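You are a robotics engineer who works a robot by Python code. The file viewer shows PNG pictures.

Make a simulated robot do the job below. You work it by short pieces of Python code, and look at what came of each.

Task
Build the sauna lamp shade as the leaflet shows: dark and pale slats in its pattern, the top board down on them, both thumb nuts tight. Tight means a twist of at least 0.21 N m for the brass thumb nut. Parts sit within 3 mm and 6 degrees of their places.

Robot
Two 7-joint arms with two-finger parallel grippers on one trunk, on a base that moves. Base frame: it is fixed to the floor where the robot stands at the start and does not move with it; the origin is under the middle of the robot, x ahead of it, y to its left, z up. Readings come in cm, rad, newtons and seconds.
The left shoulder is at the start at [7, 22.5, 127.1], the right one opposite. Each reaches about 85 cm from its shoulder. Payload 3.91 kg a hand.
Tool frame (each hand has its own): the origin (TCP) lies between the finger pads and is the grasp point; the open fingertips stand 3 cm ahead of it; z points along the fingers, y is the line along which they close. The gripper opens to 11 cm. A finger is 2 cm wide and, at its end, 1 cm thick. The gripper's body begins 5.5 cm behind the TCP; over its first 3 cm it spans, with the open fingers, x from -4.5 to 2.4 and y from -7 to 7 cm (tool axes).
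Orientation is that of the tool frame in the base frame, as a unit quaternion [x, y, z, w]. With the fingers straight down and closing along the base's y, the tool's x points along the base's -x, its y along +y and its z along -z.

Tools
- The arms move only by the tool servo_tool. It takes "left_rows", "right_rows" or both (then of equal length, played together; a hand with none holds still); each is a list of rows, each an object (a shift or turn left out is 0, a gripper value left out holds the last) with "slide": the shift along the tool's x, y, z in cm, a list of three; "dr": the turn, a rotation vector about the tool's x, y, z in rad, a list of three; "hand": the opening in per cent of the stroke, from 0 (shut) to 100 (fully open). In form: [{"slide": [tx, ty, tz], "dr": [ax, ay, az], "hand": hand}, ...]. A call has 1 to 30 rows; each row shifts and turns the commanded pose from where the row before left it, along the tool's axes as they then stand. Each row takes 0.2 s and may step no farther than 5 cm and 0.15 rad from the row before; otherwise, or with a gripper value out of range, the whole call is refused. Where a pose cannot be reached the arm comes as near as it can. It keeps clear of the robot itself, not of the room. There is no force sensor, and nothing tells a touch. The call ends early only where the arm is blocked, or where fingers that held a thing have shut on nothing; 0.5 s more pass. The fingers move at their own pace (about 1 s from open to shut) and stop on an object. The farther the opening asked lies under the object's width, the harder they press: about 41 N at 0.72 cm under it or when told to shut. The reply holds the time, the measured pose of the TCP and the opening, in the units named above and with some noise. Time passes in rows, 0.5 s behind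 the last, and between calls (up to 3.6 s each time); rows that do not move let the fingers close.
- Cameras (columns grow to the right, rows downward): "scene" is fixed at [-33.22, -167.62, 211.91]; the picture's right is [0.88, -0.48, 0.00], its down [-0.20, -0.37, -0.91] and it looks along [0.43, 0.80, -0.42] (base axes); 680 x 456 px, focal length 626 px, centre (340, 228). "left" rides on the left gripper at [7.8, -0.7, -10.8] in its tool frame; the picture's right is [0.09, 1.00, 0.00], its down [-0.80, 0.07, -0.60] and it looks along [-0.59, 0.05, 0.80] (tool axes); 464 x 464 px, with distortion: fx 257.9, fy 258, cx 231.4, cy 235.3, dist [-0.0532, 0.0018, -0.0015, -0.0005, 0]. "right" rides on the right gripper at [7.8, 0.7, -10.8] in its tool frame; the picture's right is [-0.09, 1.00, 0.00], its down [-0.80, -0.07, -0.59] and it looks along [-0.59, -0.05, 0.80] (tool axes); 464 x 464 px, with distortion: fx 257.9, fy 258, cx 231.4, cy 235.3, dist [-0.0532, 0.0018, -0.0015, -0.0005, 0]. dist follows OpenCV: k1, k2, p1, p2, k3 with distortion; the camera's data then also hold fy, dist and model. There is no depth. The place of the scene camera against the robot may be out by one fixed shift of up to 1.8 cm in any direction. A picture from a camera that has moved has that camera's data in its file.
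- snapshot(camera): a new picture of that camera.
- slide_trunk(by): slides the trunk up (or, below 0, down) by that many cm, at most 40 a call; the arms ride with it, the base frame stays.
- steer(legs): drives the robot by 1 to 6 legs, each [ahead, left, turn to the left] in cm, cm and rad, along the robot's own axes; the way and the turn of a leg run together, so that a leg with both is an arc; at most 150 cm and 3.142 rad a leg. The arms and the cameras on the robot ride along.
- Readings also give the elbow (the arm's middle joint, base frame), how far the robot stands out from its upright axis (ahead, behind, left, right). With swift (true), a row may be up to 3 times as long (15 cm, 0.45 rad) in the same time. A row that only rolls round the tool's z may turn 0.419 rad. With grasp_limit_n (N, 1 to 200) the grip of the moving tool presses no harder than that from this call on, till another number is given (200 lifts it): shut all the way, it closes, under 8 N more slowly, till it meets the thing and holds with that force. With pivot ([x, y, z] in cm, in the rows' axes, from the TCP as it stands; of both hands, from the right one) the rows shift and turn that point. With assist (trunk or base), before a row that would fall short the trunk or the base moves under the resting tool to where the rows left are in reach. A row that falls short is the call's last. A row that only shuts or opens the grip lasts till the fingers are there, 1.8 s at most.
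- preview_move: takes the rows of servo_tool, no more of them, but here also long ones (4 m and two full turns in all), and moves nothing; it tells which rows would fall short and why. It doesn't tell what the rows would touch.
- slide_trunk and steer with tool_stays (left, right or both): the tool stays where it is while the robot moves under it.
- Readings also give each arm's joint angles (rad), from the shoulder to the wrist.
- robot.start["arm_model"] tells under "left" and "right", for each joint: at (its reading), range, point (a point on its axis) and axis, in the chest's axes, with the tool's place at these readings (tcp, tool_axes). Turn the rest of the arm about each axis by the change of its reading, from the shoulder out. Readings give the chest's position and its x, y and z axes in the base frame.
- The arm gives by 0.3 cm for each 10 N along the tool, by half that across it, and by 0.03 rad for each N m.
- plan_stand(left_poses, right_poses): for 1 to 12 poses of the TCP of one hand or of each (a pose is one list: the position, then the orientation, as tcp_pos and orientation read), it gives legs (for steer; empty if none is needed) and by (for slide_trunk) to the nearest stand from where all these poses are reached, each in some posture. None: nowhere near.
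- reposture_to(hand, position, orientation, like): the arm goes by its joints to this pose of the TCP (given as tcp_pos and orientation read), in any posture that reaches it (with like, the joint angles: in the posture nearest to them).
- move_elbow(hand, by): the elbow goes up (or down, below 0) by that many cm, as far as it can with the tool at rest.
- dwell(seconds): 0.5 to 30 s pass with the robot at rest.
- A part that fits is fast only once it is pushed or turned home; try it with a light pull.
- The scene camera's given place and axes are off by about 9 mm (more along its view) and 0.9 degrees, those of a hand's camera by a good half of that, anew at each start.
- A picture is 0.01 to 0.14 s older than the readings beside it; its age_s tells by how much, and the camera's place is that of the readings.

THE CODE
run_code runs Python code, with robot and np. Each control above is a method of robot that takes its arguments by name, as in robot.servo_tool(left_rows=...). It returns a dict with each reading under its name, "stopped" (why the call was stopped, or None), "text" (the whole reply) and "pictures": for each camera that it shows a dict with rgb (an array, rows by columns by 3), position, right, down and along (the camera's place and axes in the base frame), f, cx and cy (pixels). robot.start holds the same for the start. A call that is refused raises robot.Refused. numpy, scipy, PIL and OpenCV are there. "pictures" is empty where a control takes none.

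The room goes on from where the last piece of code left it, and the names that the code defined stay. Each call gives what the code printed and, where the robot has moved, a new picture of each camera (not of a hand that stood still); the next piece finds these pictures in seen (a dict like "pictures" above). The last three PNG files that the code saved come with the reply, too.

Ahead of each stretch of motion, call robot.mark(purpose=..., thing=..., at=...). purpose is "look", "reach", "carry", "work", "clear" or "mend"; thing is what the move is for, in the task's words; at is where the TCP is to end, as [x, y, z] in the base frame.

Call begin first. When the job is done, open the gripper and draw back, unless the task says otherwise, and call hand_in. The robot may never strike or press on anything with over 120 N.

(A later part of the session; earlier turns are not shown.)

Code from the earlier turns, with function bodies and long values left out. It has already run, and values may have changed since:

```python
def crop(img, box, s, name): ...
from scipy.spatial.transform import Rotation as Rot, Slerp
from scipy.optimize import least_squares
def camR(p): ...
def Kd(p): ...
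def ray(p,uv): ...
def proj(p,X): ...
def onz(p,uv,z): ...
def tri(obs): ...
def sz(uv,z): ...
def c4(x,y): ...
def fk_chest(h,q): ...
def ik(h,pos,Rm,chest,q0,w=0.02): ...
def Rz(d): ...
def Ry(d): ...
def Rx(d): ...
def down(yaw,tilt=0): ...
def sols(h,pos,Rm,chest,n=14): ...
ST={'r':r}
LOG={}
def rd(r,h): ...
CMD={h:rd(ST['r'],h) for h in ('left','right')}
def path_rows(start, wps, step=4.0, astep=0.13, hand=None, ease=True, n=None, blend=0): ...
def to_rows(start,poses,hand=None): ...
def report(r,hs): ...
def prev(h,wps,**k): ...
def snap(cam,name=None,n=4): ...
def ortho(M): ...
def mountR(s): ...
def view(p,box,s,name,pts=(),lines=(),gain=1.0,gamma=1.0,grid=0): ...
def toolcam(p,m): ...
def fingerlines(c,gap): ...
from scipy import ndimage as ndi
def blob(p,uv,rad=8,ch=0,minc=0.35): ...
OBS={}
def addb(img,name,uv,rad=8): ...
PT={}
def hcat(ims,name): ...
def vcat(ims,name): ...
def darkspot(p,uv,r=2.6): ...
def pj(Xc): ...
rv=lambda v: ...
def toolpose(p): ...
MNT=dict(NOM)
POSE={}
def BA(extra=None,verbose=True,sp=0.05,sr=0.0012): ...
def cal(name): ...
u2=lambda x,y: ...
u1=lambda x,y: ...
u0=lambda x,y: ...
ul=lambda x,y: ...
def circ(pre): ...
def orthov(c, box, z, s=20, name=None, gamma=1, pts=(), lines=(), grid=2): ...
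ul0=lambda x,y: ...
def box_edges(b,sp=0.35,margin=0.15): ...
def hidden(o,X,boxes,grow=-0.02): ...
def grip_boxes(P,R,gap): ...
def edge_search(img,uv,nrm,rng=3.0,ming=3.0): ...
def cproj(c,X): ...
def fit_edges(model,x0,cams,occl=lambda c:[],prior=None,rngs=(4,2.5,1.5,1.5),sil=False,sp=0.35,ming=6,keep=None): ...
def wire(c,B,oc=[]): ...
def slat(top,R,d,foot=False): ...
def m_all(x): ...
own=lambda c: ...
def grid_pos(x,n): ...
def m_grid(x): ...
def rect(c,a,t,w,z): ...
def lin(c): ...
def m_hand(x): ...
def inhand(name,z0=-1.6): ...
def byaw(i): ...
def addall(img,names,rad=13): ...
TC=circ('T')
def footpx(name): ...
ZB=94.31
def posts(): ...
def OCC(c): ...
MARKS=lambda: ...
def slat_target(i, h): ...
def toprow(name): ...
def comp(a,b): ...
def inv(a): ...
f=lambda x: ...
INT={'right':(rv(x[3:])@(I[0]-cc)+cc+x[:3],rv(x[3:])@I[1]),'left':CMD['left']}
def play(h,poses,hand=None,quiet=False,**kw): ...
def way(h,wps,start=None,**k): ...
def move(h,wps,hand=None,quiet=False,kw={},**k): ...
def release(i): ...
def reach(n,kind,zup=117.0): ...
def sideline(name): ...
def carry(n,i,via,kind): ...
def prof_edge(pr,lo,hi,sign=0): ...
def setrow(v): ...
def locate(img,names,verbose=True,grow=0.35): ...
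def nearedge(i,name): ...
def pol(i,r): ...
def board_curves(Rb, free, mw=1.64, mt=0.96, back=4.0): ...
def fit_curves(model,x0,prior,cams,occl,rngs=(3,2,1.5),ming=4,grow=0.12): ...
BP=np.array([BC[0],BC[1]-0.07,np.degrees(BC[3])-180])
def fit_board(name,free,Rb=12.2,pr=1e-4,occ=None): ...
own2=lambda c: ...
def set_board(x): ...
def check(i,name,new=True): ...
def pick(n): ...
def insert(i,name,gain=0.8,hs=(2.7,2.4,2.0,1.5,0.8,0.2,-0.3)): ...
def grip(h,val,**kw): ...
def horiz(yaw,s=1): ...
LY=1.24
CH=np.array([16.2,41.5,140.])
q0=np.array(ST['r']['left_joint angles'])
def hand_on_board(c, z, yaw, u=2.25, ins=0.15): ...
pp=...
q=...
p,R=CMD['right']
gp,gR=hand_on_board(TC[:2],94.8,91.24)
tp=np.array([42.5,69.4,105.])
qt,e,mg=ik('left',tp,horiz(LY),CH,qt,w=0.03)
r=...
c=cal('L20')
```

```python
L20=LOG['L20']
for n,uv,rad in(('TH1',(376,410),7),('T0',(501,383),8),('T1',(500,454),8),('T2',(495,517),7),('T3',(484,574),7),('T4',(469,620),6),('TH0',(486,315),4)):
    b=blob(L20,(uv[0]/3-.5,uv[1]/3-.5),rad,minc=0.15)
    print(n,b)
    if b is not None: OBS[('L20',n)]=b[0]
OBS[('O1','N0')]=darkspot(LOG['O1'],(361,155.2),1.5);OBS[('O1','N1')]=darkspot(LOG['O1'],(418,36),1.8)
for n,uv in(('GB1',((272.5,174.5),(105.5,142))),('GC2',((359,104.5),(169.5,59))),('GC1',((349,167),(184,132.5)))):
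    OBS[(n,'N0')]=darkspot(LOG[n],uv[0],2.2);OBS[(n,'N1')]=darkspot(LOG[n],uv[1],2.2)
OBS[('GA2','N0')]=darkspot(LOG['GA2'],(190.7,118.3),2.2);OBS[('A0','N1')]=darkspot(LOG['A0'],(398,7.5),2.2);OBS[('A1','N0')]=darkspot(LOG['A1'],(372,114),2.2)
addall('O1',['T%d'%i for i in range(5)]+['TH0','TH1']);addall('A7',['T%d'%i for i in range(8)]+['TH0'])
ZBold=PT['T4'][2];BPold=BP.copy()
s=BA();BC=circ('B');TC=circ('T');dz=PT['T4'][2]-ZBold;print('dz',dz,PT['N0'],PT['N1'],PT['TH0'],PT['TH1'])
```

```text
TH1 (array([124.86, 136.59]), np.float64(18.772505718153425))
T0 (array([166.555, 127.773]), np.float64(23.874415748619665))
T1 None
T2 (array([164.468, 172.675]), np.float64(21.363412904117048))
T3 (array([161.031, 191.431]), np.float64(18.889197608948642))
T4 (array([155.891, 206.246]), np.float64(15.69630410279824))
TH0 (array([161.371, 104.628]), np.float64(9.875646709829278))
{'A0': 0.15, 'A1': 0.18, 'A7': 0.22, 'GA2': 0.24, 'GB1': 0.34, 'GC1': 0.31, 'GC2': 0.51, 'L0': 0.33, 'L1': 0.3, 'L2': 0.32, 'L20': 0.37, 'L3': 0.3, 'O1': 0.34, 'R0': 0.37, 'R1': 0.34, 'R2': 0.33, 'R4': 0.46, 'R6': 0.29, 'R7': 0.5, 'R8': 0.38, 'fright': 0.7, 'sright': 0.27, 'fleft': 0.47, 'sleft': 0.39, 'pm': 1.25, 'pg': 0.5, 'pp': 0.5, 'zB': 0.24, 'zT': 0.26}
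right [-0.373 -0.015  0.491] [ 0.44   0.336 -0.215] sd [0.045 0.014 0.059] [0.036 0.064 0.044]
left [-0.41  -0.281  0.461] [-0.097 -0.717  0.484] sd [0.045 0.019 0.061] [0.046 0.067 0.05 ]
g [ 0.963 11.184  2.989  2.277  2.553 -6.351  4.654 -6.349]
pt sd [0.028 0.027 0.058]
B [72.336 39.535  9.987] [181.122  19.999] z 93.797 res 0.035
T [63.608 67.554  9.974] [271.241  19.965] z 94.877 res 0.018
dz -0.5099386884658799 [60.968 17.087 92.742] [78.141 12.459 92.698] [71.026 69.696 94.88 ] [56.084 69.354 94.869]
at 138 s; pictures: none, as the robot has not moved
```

```python
ZB=93.80;ZT=94.877
for k in list(POSE):
    if k not in {a for a,b in OBS}: POSE.pop(k)
c=cal('L20');u3=lambda x,y:(x/3-.5,y/3-.5)
top=onz(c,u3(299,386),ZT);o,v=ray(c,u3(246,383));bot=o+v*(top[0]-o[0])/v[0];print('corner',top,bot)
print('batten near end',onz(c,u3(230,516),90.66),onz(c,u3(240,550),90.66),'mat corner',onz(c,u3(100,365),90.66),onz(c,u3(60,362),89.9),'table edge',onz(c,u3(0,455),89.9),onz(c,u3(135,760),89.9))
s=fit_board('O1',[],12.185);
set_board([BPold[0]+0.03,BPold[1]+0.02,1.1])
ims=[]
for n,k in(('O1',0),('A2',0),('A0',0),('I0',0),('A1',0),('I1',0),('O1',1),('L20',1),('L3',1),('R1',1),('R2',0),('A7',1)):
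    c=cal(n);uv=cproj(c,posts()[k]+[0,0,112.1])[0];u,v=int(uv[0]),int(uv[1]);ims.append(view(c,(u-14,v-14,u+14,v+14),12,None,grid=5,pts=[uv]))
vcat([hcat(ims[:4],None),hcat(ims[4:8],None),hcat(ims[8:],None)],'a.png')
```

```text
corner [51.319 71.237 94.877] [51.319 71.227 93.58 ]
batten near end [54.036 66.501 90.66 ] [54.083 65.357 90.66 ] mat corner [50.45  71.676 90.66 ] [50.199 71.761 89.9  ] table edge [47.571 70.481 89.9  ] [47.742 62.018 89.9  ]
O1 board [72.288 39.463  1.155 12.185  1.655  1.053] sd [0.07  0.023 0.302] n 22 med 0.06
at 138 s; pictures: a.png
```

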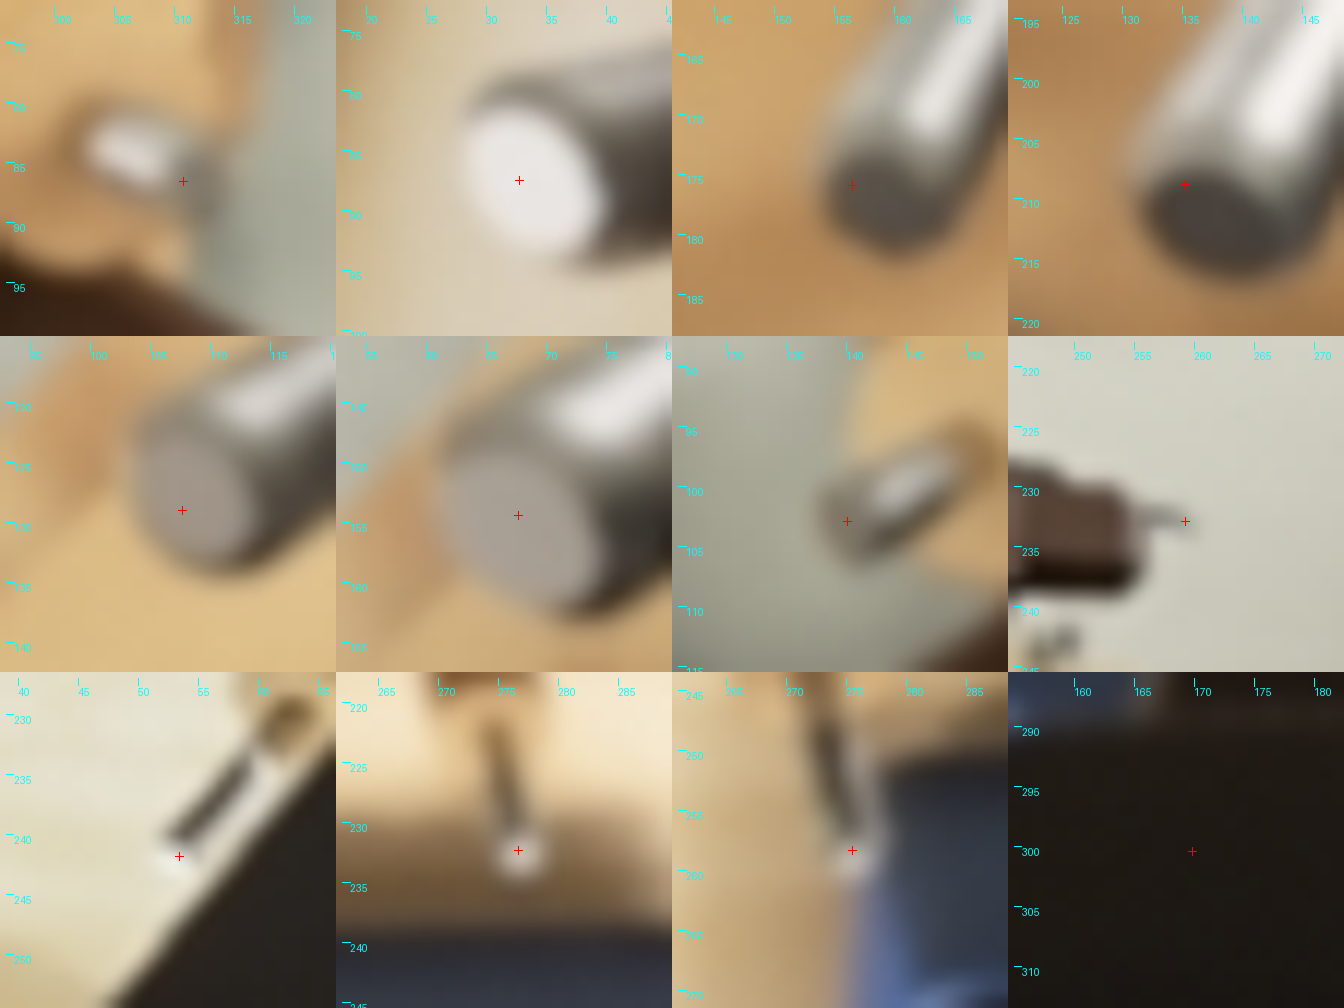

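```python
S0_,e=tri([(cal(n),uv) for n,uv in(('O1',(311.3,87.3)),('A2',(33.7,87.3)),('A0',(159.2,177.7)),('I0',(137.3,212.2)),('A1',(108.2,128.0)),('I1',(68,154.8)),('R2',(275.7,258.7)))]);print(S0_,e)
S1_,e=tri([(cal(n),uv) for n,uv in(('O1',(139.6,103.1)),('L3',(53.2,241.8)),('R1',(276.7,232.6)),('L20',(259.7,233.3)))]);print(S1_,e,np.linalg.norm(S1_-S0_))
for n in('L1','R8','A7'):
    c=lin(cal(n))
    for h in('TH0','TH1'):
        if (n,h) not in OBS: continue
        a=np.radians(np.arange(0,360,15.))
        s=fit_curves(lambda x:(np.stack([x[0]+x[2]*np.cos(a),x[1]+x[2]*np.sin(a),0*a+ZT],1),np.stack([-np.sin(a),np.cos(a),0*a],1)),[*PT[h][:2],.38],np.array([.1,.1,.1]),[c],lambda c:[],rngs=(1.5,1));print(n,h,s.x)
gp,gR=hand_on_board(TC[:2],94.25,91.24,u=2.2,ins=0.0)
pre=gp-gR[:,2]*4.2
move('left',[(pre-gR[:,2]*2.5+[0,0,0.4],gR),(pre,gR)],hand=24,step=2.5,blend=0.5)
snap('left','L21',6);c=cal('L21');print(c['tool'][0]-pre)
view(c,(120,60,340,290),5,'a.png',pts=cproj(c,[top,bot]),gamma=.8,grid=20)
```

```text
[ 74.416  32.046 112.18 ] [0.03, 0.02, 0.06, 0.05, 0.06, 0.03, 0.07]
[ 74.14   47.035 112.176] [0.04, 0.04, 0.02, 0.04] 14.991768829030496
L1 TH0 [71.034 69.676  0.362]
L1 TH1 [56.097 69.348  0.37 ]
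R8 TH0 [71.041 69.719  0.382]
A7 TH0 [71.032 69.694  0.354]
left tcp [47.14 69.33 94.25] err [-0.04  -0.069  0.   ] rot err [-0.23 -0.   -0.09] gap 2.67 q [-0.63, 0.621, -0.651, 1.613, 1.054, 0.468, -0.874]
 t 139.3 chest [16.21, 41.31, 140.05] stopped None
[-0.082 -0.139 -0.068]
at 139 s; pictures: scene, left, a.png
```

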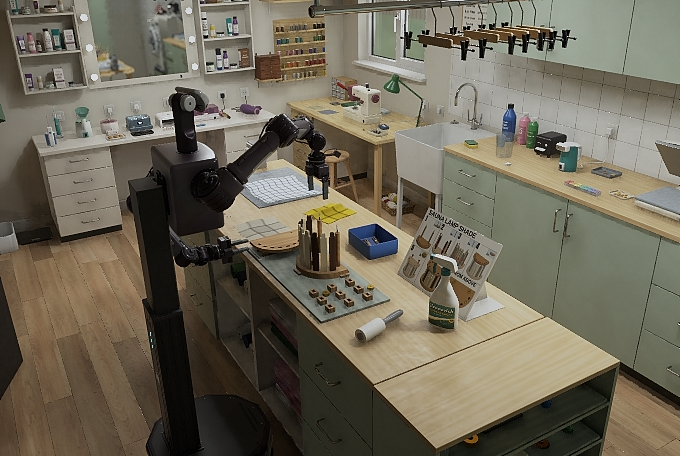

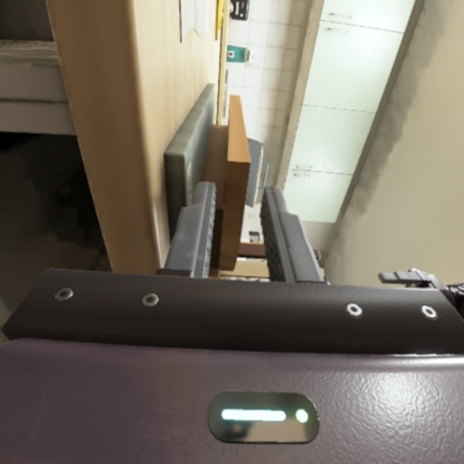

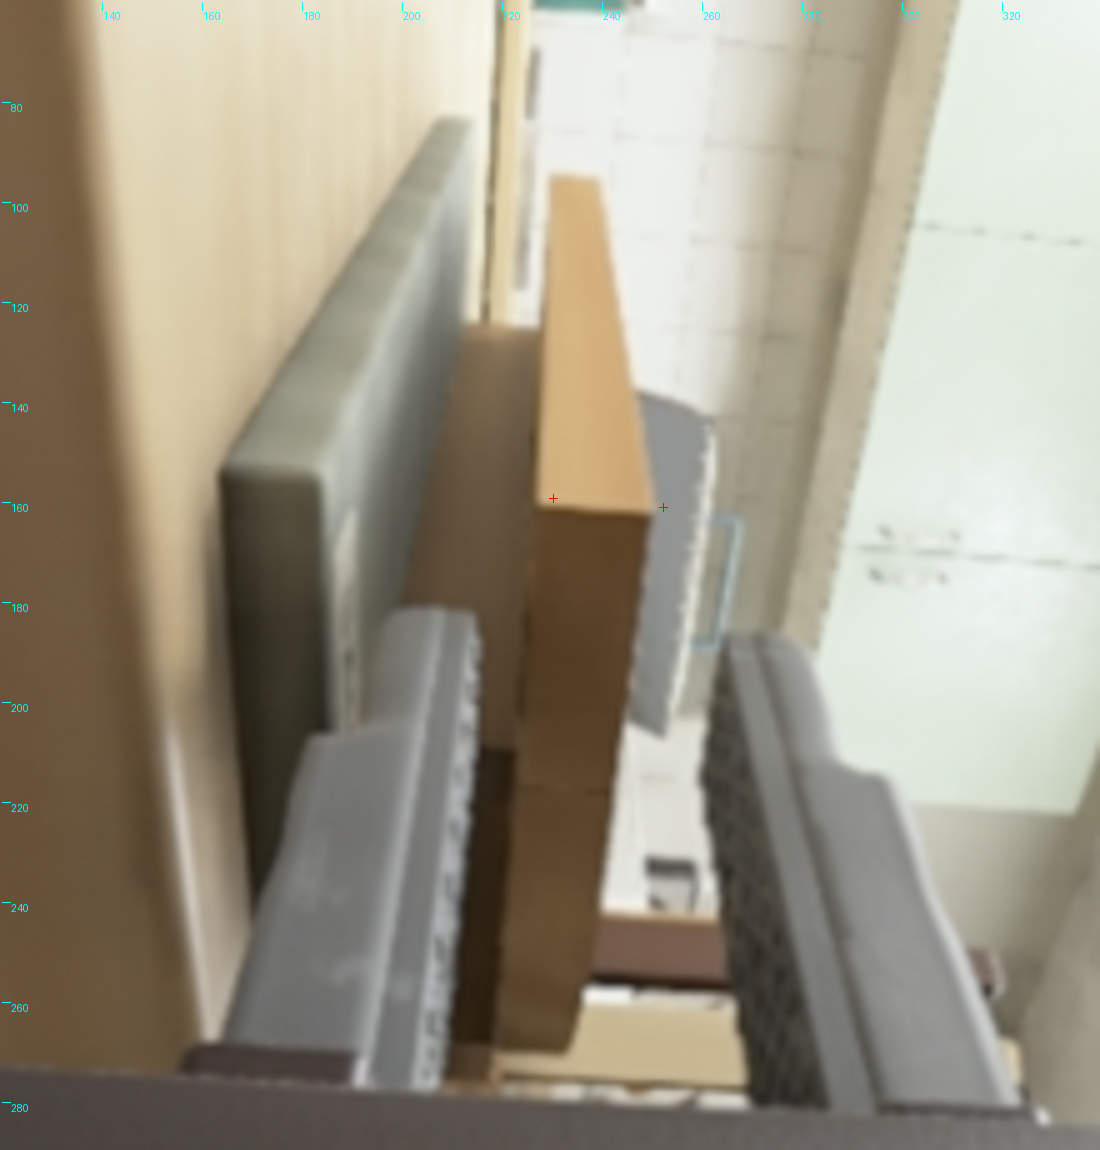

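```python
g2=gp+[0.05,0.08,-0.07]
move('left',[(g2,gR)],n=3)
snap('left','L22',4)
grip('left',0)
snap('left','L23',4);snap('right','O2',4)
hcat([view(cal(n),(150,70,320,290),4,None,gamma=.8,grid=20) for n in('L22','L23')],'a.png')
```

```text
left tcp [51.45 69.53 94.13] err [ 0.021 -0.04  -0.05 ] rot err [-0.23 -0.   -0.09] gap 2.67 q [-0.536, 0.62, -0.639, 1.595, 0.981, 0.405, -0.89]
 t 140.9 chest [16.21, 41.3, 140.05] stopped None
left tcp [51.52 69.6  94.19] err [0.091 0.03  0.01 ] rot err [-0.23 -0.   -0.09] gap 1.39 q [-0.538, 0.621, -0.637, 1.597, 0.979, 0.401, -0.89]
 t 142.0 chest [16.21, 41.31, 140.05] stopped None
at 142 s; pictures: scene, left, a.png
```

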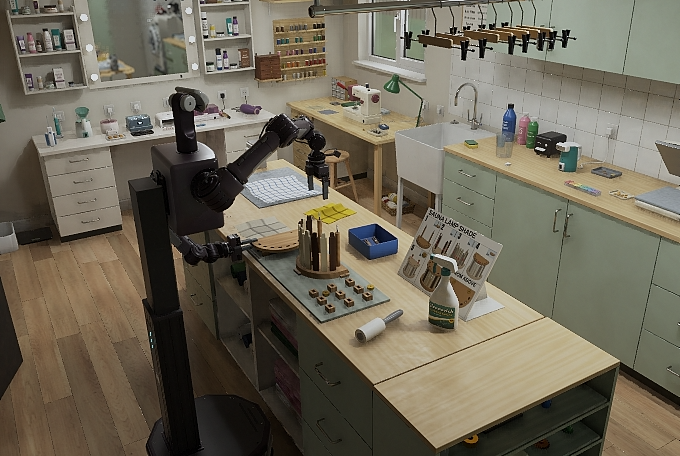

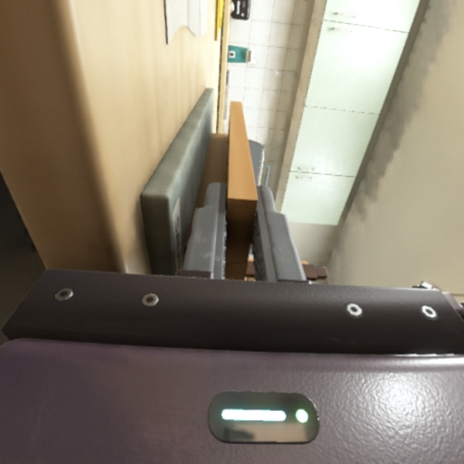

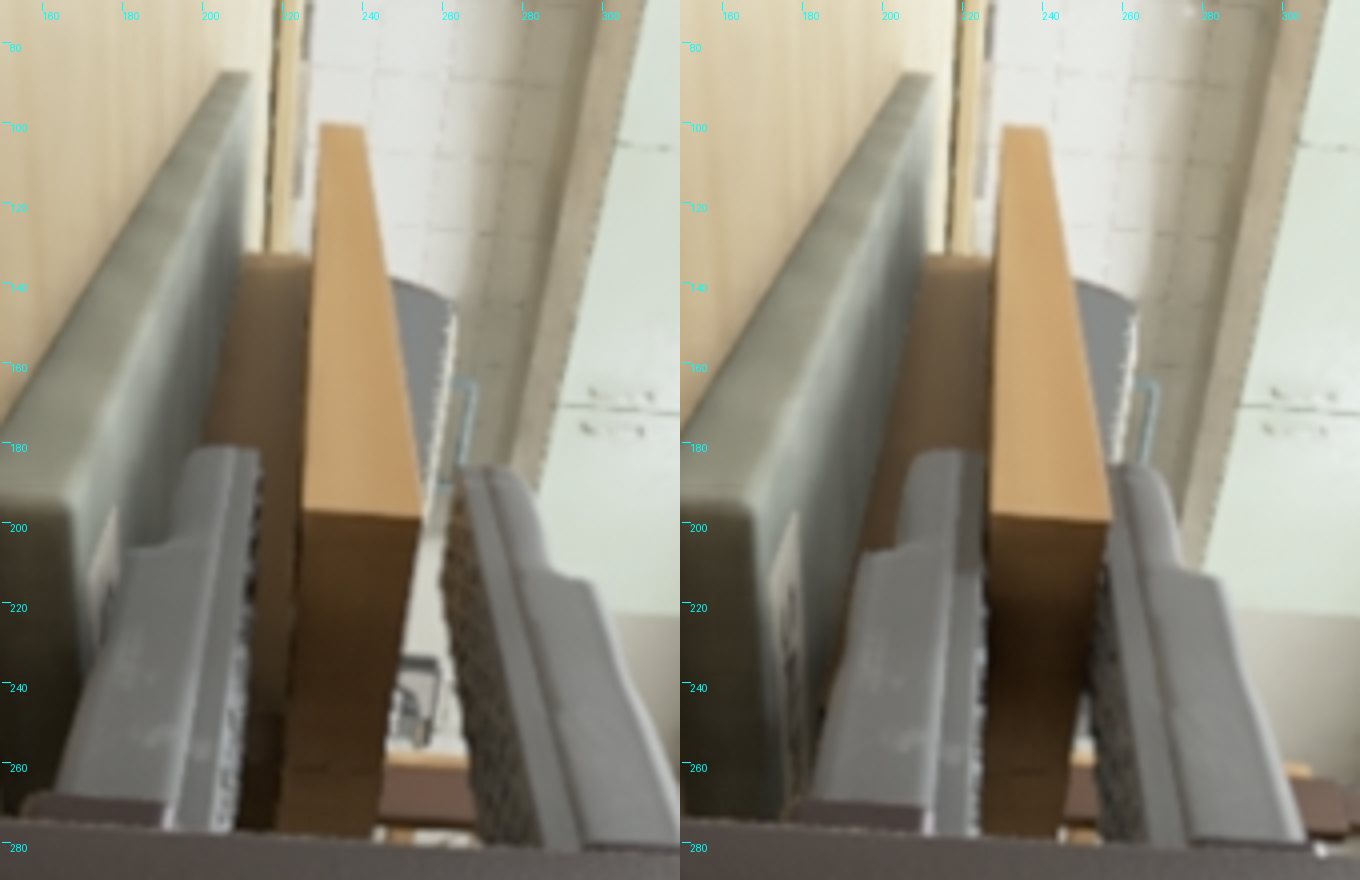

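```python
TT=1.4
robot.mark(purpose='carry',thing='top board',at=[74.3,51.7,109.5])
GRASP=(cal('L23')['tool'],np.r_[TC[:2],ZT],Rz(91.24))
play('left',[(g2+[0,0,h],gR) for h in(0.5,1.5,3,4.5,5.5)])
snap('left','L24',4);snap('right','O3',4)
hcat([view(cal('L24'),(150,70,320,290),4,None,gamma=.8,grid=20),view(cal('O3'),(0,60,200,280),4,None)],'a.png')
```

```text
left tcp [51.51 69.56 99.62] err [ 0.081 -0.01  -0.06 ] rot err [ 0.17  0.17 -0.04] gap 1.39 q [-0.628, 0.747, -0.614, 1.833, 1.0, 0.298, -0.958]
 t 143.4 chest [16.22, 41.33, 140.05] stopped None
at 143 s; pictures: scene, left, a.png
```

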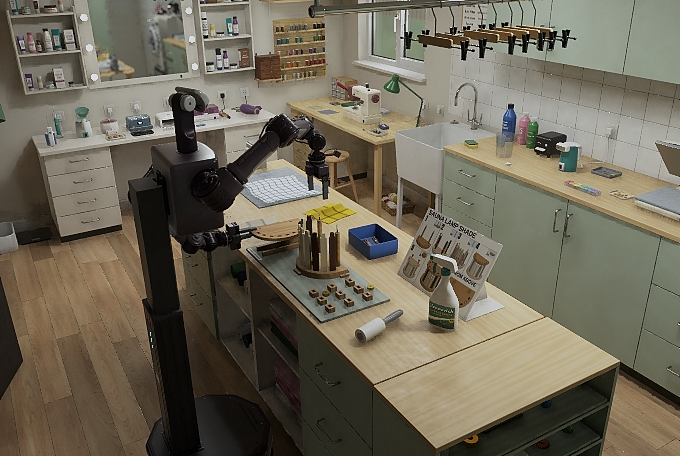

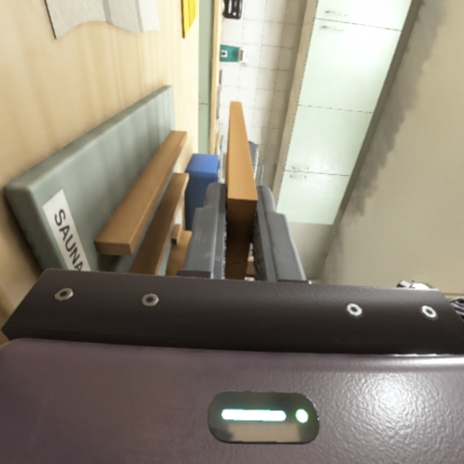

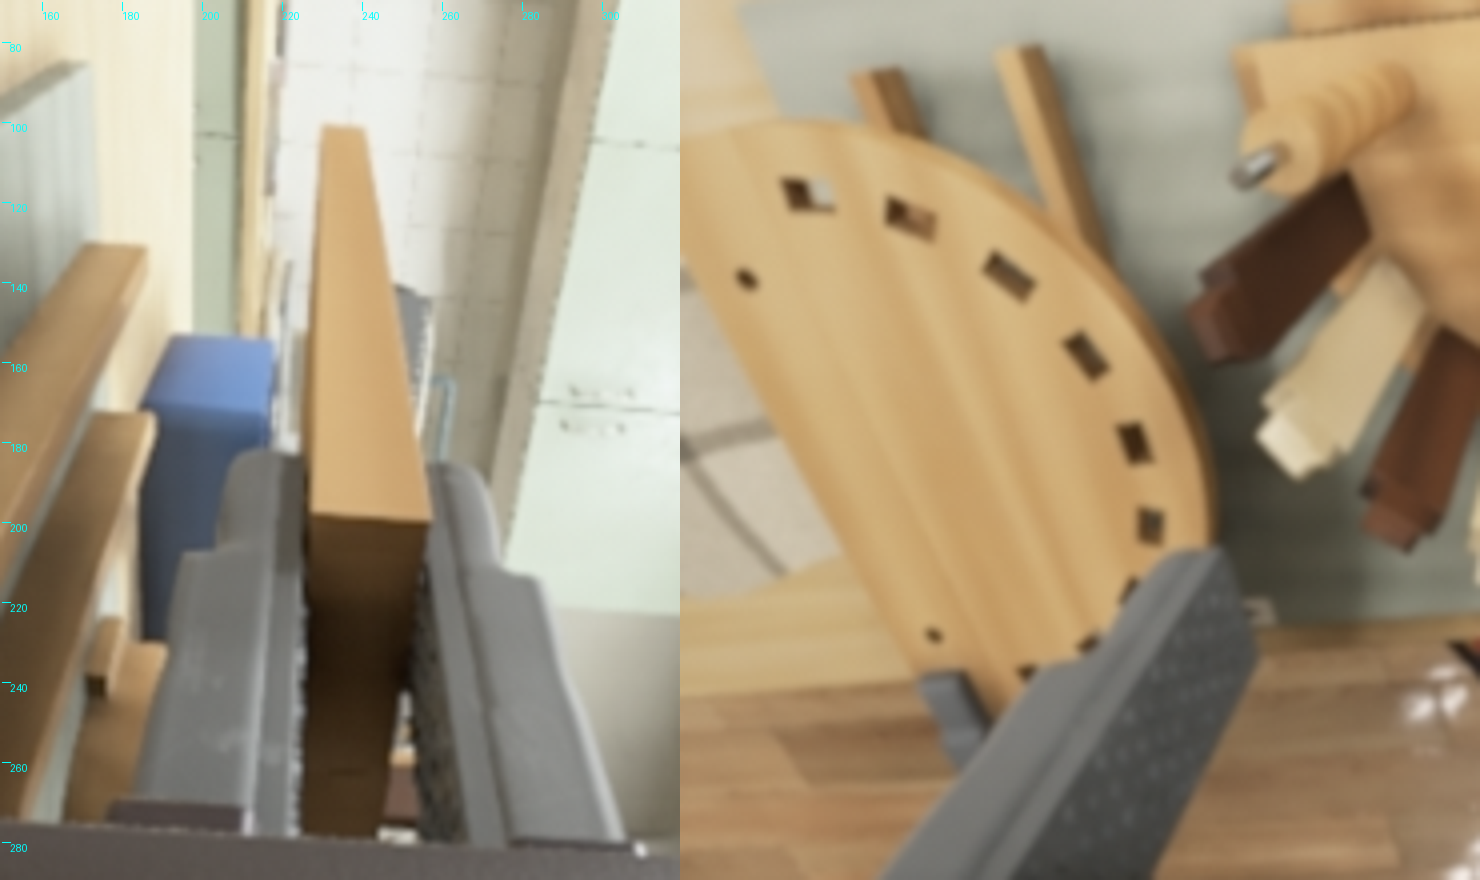

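```python
B2T=comp(inv((GRASP[1],GRASP[2])),GRASP[0]);print(B2T)
def tb(c,z,yaw): return comp((np.r_[c,z],Rz(yaw)),B2T)
TG=np.array([72.306,39.504]);TY=1.055
wp=[tb(TC[:2]+[2.0,0.5],113.5,65),tb(TC[:2]+[3.5,-3],116.2,52),tb(TG+[0,2],115.8,TY+2),tb(TG,114.7,TY)]
ps=way('left',wp,step=2.6,astep=0.1,blend=0.6);print(len(ps))
play('left',ps+[ps[-1]])
snap('left','L25',4);snap('right','O4',6)
view(cal('O4'),(60,30,400,260),4,'a.png');view(cal('L25'),(100,60,320,290),4,'b.png',gamma=.8,grid=20)
```

```text
(array([ 2.107, 12.051, -0.694]), array([[ 1.   ,  0.002, -0.001],
       [-0.001, -0.002, -1.   ],
       [-0.002,  1.   , -0.002]]))
20
left tcp [ 74.16  51.76 114.02] err [-0.03   0.168  0.014] rot err [-0.26 -0.3   0.31] gap 1.39 q [0.956, 0.702, -1.164, 1.101, -0.691, 1.094, -0.991]
 t 148.8 chest [16.38, 41.33, 140.21] stopped None
at 149 s; pictures: scene, left, a.png, b.png
```

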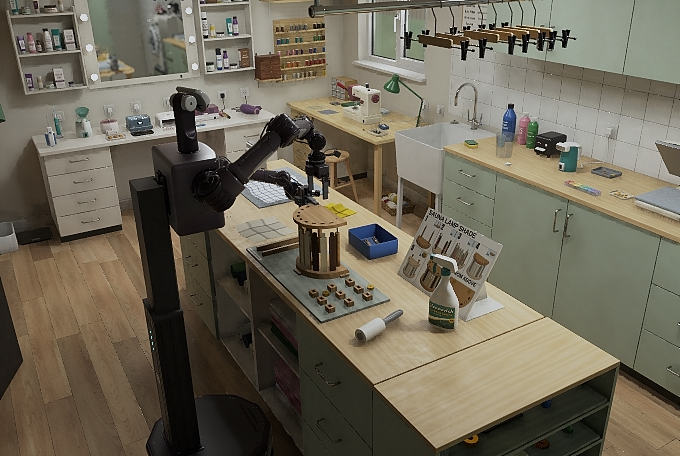

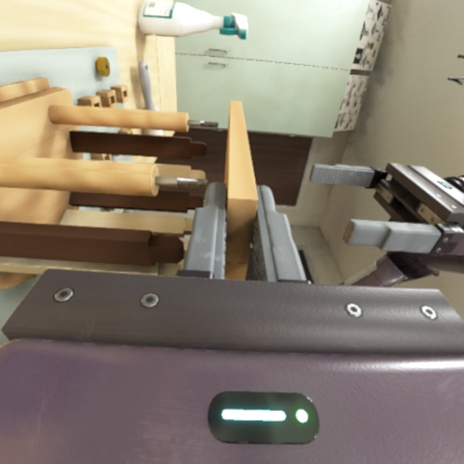

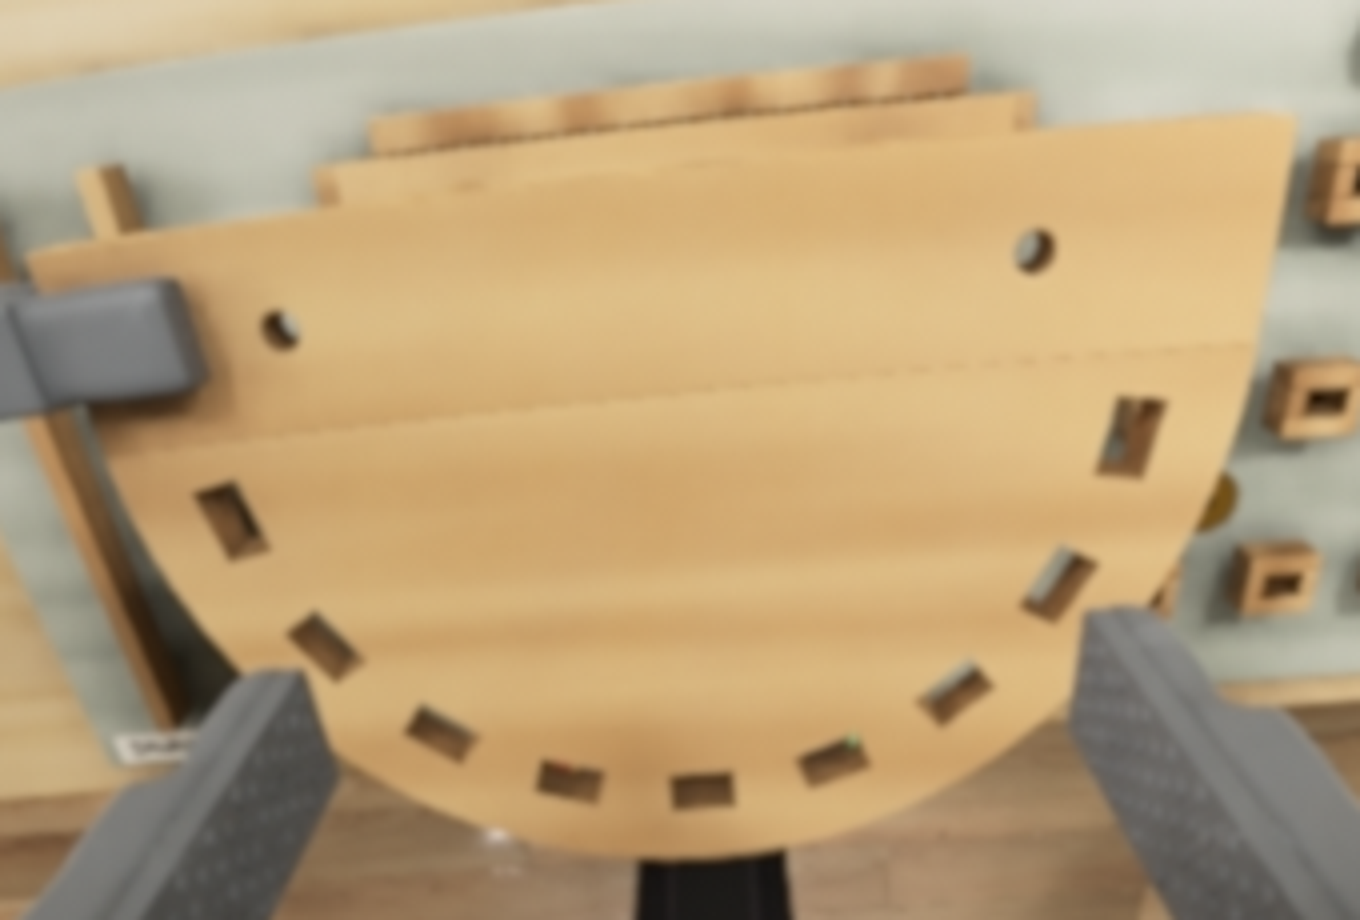

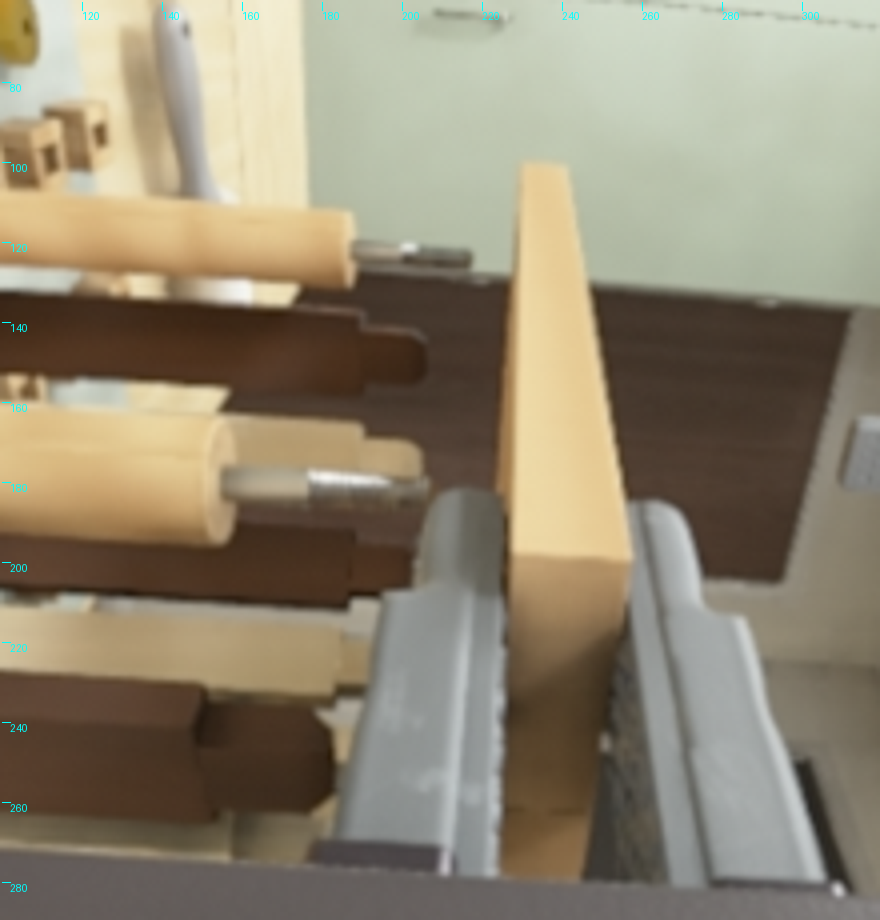

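```python
cO=cal('O1')
STAT=[((361,77),93.2),((403,75),93.2),((445,73),93.2),((391,129),93.2),((428,127),93.2),((380,174),93.2),((413,173),93.2),((418,36),92.7),((299,46),92.5),((155,61),92.5),((85,72),93.5),((19,60),90.6),((427,192),90.6)]
def gray(p):
    g=np.log(np.asarray(p['rgb'],np.float32).mean(2)+10);return g-ndi.gaussian_filter(g,6)
def track(a,b,uv,r=9):
    yy,xx=np.mgrid[-r:r+1,-r:r+1];w=np.exp(-(xx**2+yy**2)/(2*(r*.6)**2));T=ndi.map_coordinates(a,[yy+uv[1],xx+uv[0]],order=1)
    def f(d):
        S=ndi.map_coordinates(b,[yy+uv[1]+d[1],xx+uv[0]+d[0]],order=3,prefilter=False);return ((S*d[2]+d[3]-T)*w).ravel()
    s=least_squares(f,[0,0,1,0]);return np.array(uv)+s.x[:2],np.std(s.fun)/np.std(T*w)
def relocate(name,ref='O1',stat=STAT):
    c0=cal(ref);a=ndi.gaussian_filter(gray(c0),.6);b=gray(LOG[name]);X=[];U=[]
    for uv,z in stat:
        q,e=track(a,b,uv)
        if e<0.4: X.append(onz(c0,uv,z));U.append(q)
    X=np.array(X);U=np.array(U);P0,R0_=toolpose(LOG[name]);t,Rm=MNT['right']
    f=lambda x:np.r_[(pj(((X-P0-x[:3])@(rv(x[3:])@R0_)-t)@Rm)-U).ravel()/0.07,x/np.array([.08]*3+[.0015]*3)]
    s=least_squares(f,np.zeros(6),loss='soft_l1',f_scale=1.5,x_scale=[.05]*3+[.001]*3)
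    POSE[name]=(P0+s.x[:3],rv(s.x[3:])@R0_);print(name,len(X),'rms %.2f'%(0.07*np.sqrt(np.mean(s.fun[:-6]**2))),'shift',s.x[:3])
HU=1.975;HV=7.475
def top_curves():
    P,D,K=board_curves(12.185,range(9),1.70,1.10);P=list(P);D=list(D)
    for s in(-1,1):
        for a in np.radians(np.arange(0,360,20.)): P.append([HU+.375*np.cos(a),s*HV+.375*np.sin(a),0]);D.append([-np.sin(a),np.cos(a),0])
    return np.array(P),np.array(D)
TP_,TD_=top_curves()
def fit_top(name,guess):
    c=lin(cal(name));LP=rd(ST['r'],'left')
    def model(x): R=rv(x[3:])@guess[1];return TP_@R.T+guess[0]+x[:3],TD_@R.T
    s=fit_curves(model,np.zeros(6),np.array([.3,.3,.3,.02,.02,.02]),[c],lambda c:grip_boxes(*c['tool'],c['gap'])+grip_boxes(*LP,1.4),rngs=(4,2.5,1.5,1.2))
    P,R=guess[0]+s.x[:3],rv(s.x[3:])@guess[1]
    print(name,'board',P,'rot',np.degrees(Rot.from_matrix(R@Rz(TY).T).as_rotvec()),'med %.2f'%s.med,'n',len(s.fun))
    for k,S in enumerate((S0_,S1_)): print('  hole',k,'underside minus stud tip',P+R@[HU,(2*k-1)*HV,-TT]-S)
    return P,R
relocate('O4')
TB=fit_top('O4',comp(cal('L25')['tool'],inv(B2T)))
print('by hand',comp(cal('L25')['tool'],inv(B2T))[0])
c=cal('L25');print(cproj(c,[S0_,S1_]),'seen',(100+472/4-.5,60+258/4-.5),(100+429/4-.5,60+488/4-.5))
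```

```text
O4 12 rms 0.22 shift [-0.006 -0.02   0.083]
O4 board [ 72.139  39.573 114.838] rot [-0.147 -0.153  0.534] med 0.11 n 266
  hole 0 underside minus stud tip [-0.091  0.107  1.283]
  hole 1 underside minus stud tip [-0.23   0.061  1.248]
by hand [ 72.255  39.575 114.74 ]
[[217.638 124.911]
 [208.459 185.15 ]] seen (217.5, 124.0) (206.75, 181.5)
at 149 s; pictures: none, as the robot has not moved
```

```python
a=ndi.gaussian_filter(gray(cO),.6);b=gray(LOG['O4'])
for uv,z in STAT:
    q,e=track(a,b,uv);print(uv,np.round(q-uv,2),round(e,2),np.round(cproj(cal('O4'),onz(cO,uv,z))[0]-q,2))
# board in the left tool frame from its own edges
ct=toolcam(lin(LOG['L25']),MNT['left']);T2B=inv(B2T)
def slab(x):
    R=rv(x[3:6])@T2B[1];P=T2B[0]+x[:3];return [(P+R@[x[7]/2,0,-x[6]/2],R,np.array([x[7]/2,12.185,x[6]/2]))]
sb=fit_edges(slab,[0,0,0,0,0,0,1.4,3.8],[ct],lambda c:grip_boxes(np.zeros(3),np.eye(3),1.6),np.array([.2,.2,.2,.01,.01,.01,.1,.2]),rngs=(4,2.5,1.5),sp=.25,ming=3)
print(sb.x,sb.sd)
c=cal('O4');Pb,Rb=TB
for uv in((60+1293/4-.5,30+118/4-.5),(60+27/4-.5,30+252/4-.5)): print(Rb.T@(onz(c,uv,Pb[2])-Pb))
def studpx(name,k):
    c=lin(cal(name));uv=cproj(c,(S0_,S1_)[k]-[0,0,3.9])[0];u=int(uv[0]);v=int(uv[1]);hw=1.1*258/(((S0_,S1_)[k]-c['position'])@c['along'])
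    m=c['rgb'][:,u-3:u+1].mean(1);return (prof_edge(m,int(v-hw-7),int(v-hw+5)),prof_edge(m,int(v+hw-7),int(v+hw+5)),uv)
print(studpx('L25',0),studpx('L25',1))
hcat([view(ct,(180,90,270,290),5,None,lines=wire(ct,slab(sb.x)),gamma=.45),view(LOG['L25'],(180,110,230,200),11,None,grid=5,gamma=.7)],'a.png')
```

```text
(361, 77) [0.04 2.77] 0.59 [-0.26 -2.99]
(403, 75) [-0.14 -0.35] 0.05 [-0.03  0.03]
(445, 73) [-0.13 -0.42] 0.07 [0.05 0.01]
(391, 129) [-0.03 -0.26] 0.05 [-0.01 -0.  ]
(428, 127) [ 0.02 -0.36] 0.06 [0.01 0.02]
(380, 174) [ 0.1  -0.13] 0.07 [-0.04 -0.09]
(413, 173) [ 0.07 -0.25] 0.07 [ 0.05 -0.02]
(418, 36) [-0.24 -0.46] 0.02 [0.01 0.09]
(299, 46) [-0.02  0.01] 0.2 [-0.31 -0.05]
(155, 61) [-0.21  0.31] 0.3 [ 0.04 -0.  ]
(85, 72) [-0.52  0.74] 0.13 [ 0.55 -0.28]
(19, 60) [1.01 0.37] 0.31 [-0.76  0.26]
(427, 192) [ 0.2  -0.28] 0.12 [0.04 0.02]
[ 0.006  0.138 -0.117 -0.    -0.003 -0.049  1.339  3.939] [0.113 0.02  0.134 0.    0.002 0.002 0.014 0.084]
[  3.906 -12.091  -0.042]
[ 4.024 12.064  0.021]
((111.75483822090624, 29.9938639523239), (126.99438407725796, 17.63704985432694), array([182.307, 122.265])) ((156.2145926619339, 90.41455843713528), (194.84891378752914, 12.926871523195073), array([146.721, 181.113]))
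at 149 s; pictures: a.png
```

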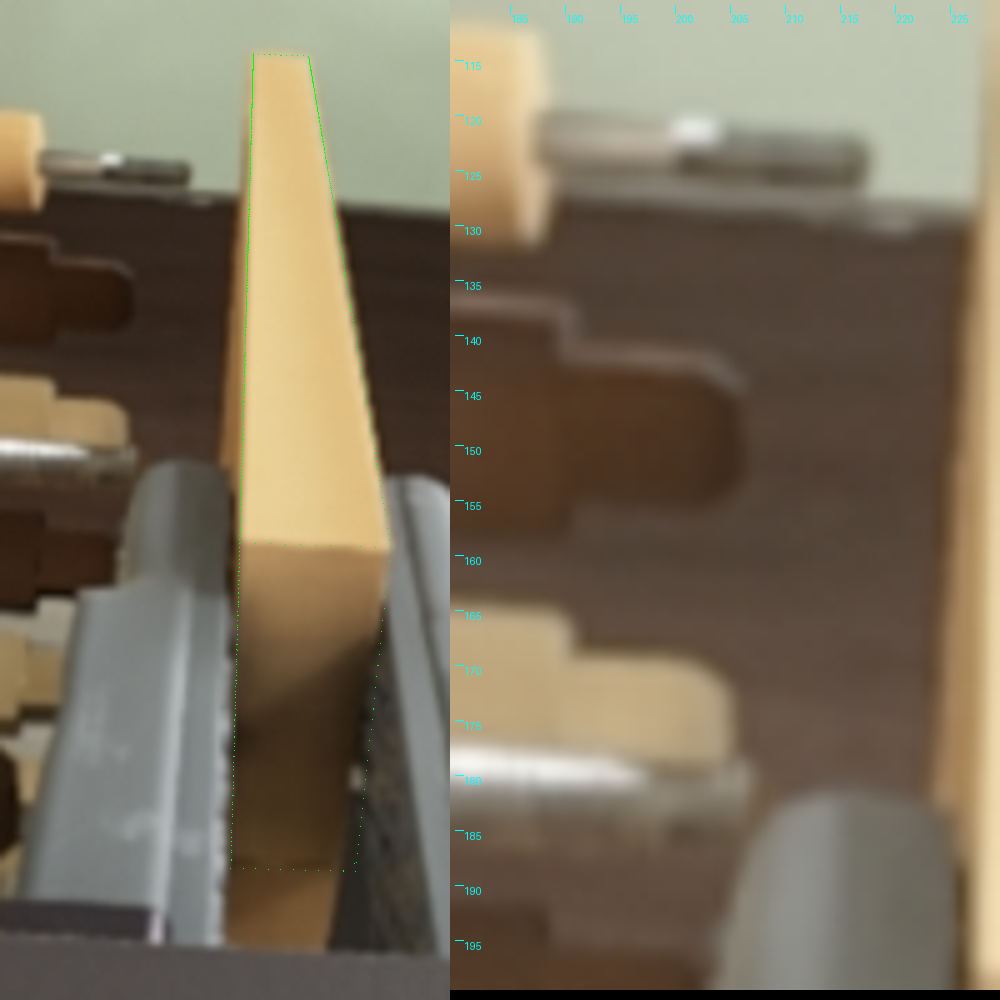

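```python
STAT2=[s for s in STAT if s[0] not in((361,77),(85,72),(19,60))]
def topcheck(k):
    snap('left','LT%d'%k,4);snap('right','OT%d'%k,6);relocate('OT%d'%k,stat=STAT2)
    T=fit_top('OT%d'%k,comp(cal('LT%d'%k)['tool'],inv(B2T)))
    view(cal('OT%d'%k),(80,50,390,250),4.4,'a.png');view(cal('LT%d'%k),(150,80,320,280),5,'b.png',gamma=.7)
    return T
CMD['left']=comp(TB,B2T)
t=tb(TG,112.18+TT+0.3,TY)
play('left',[tb(TG,114.5,TY),tb(TG,114.1,TY),t,t])
TB=topcheck(1)
```

```text
left tcp [ 74.49  51.61 113.19] err [0.3   0.018 0.004] rot err [ 0.22  0.03 -0.34] gap 1.39 q [0.981, 0.677, -1.21, 1.052, -0.693, 1.121, -1.004]
 t 149.9 chest [16.39, 41.33, 140.21] stopped None
OT1 10 rms 0.07 shift [-0.023  0.043  0.067]
OT1 board [ 72.239  39.563 113.832] rot [ 0.364  0.232 -0.087] med 0.10 n 274
  hole 0 underside minus stud tip [-0.081  0.085  0.196]
  hole 1 underside minus stud tip [-0.058  0.044  0.297]
at 150 s; pictures: scene, left, a.png, b.png
```

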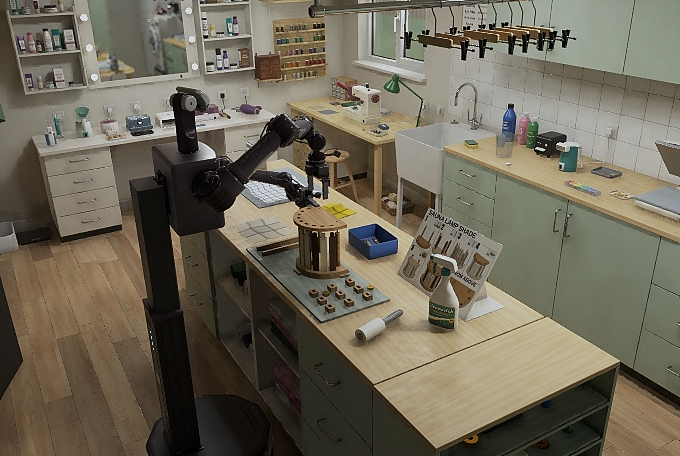

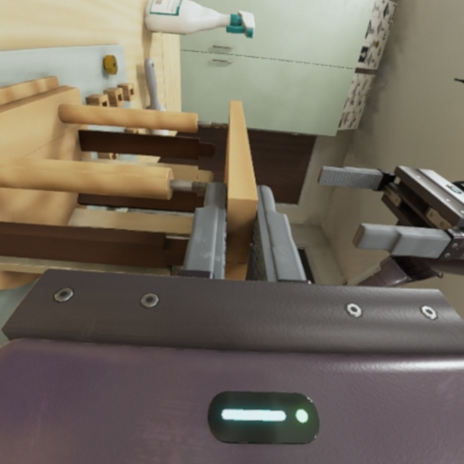

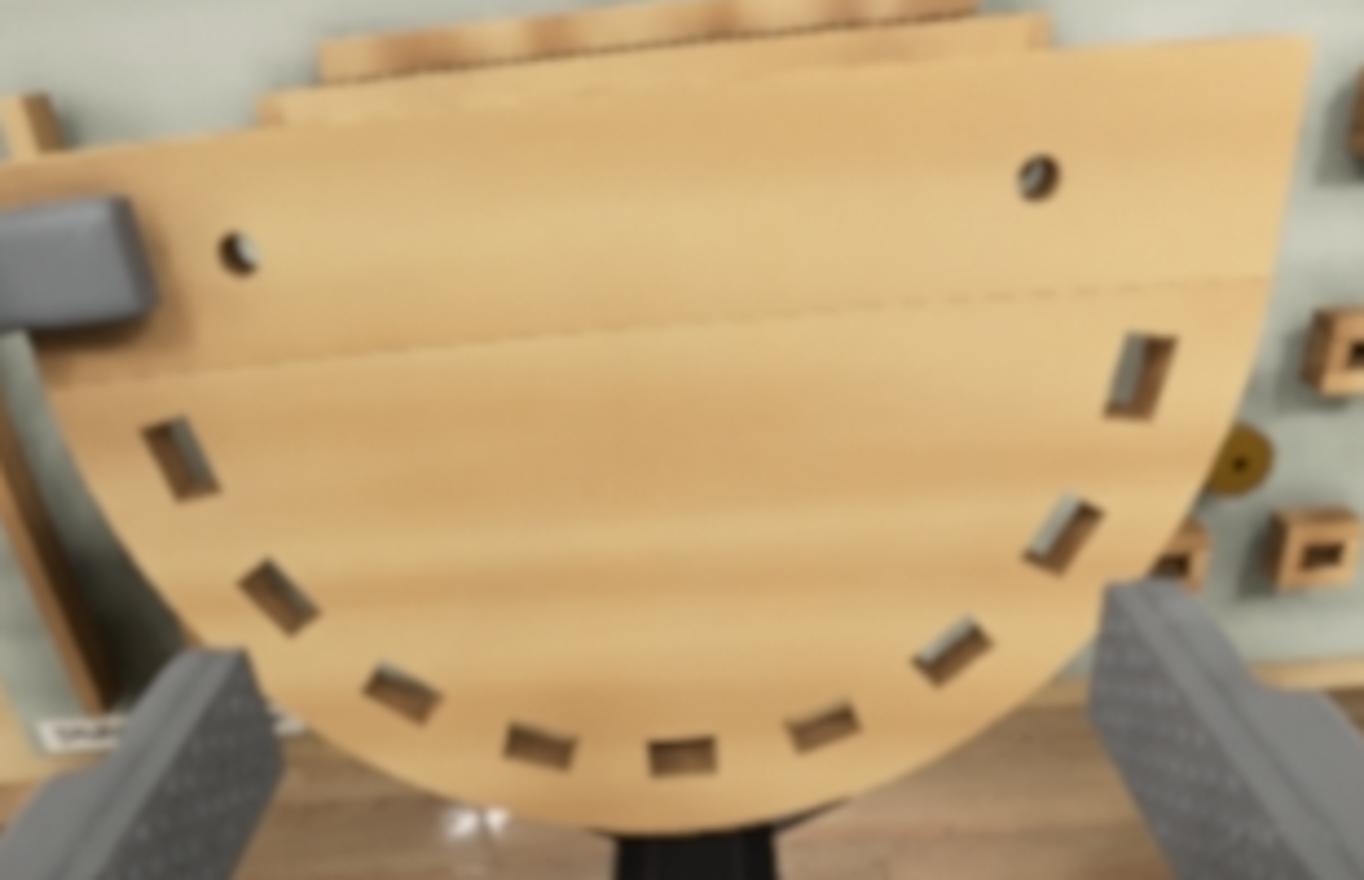

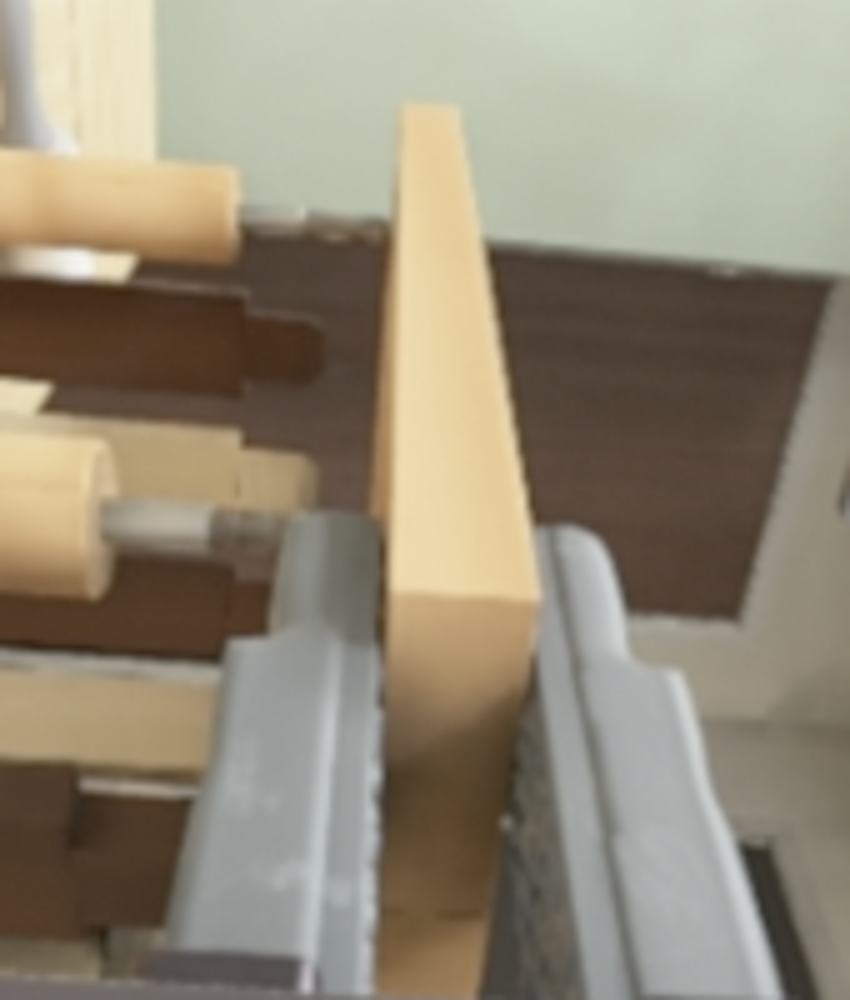

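```python
p,R=CMD['left'];d=np.array([0.065,-0.06,0])
play('left',[(p+d+[0,0,-h],R) for h in(0.1,0.3,0.55,0.85)])
TB=topcheck(2)
```

```text
left tcp [ 74.5   51.37 112.2 ] err [ 0.245 -0.162 -0.136] rot err [ 0.22  0.27 -0.42] gap 1.39 q [0.981, 0.66, -1.229, 1.023, -0.682, 1.134, -1.014]
 t 150.9 chest [16.41, 41.32, 140.21] stopped None
OT2 10 rms 0.07 shift [-0.014  0.06   0.038]
OT2 board [ 72.337  39.405 112.982] rot [ 0.297  0.175 -0.115] med 0.08 n 278
  hole 0 underside minus stud tip [ 0.014 -0.075 -0.643]
  hole 1 underside minus stud tip [ 0.044 -0.117 -0.56 ]
at 151 s; pictures: scene, left, a.png, b.png
```

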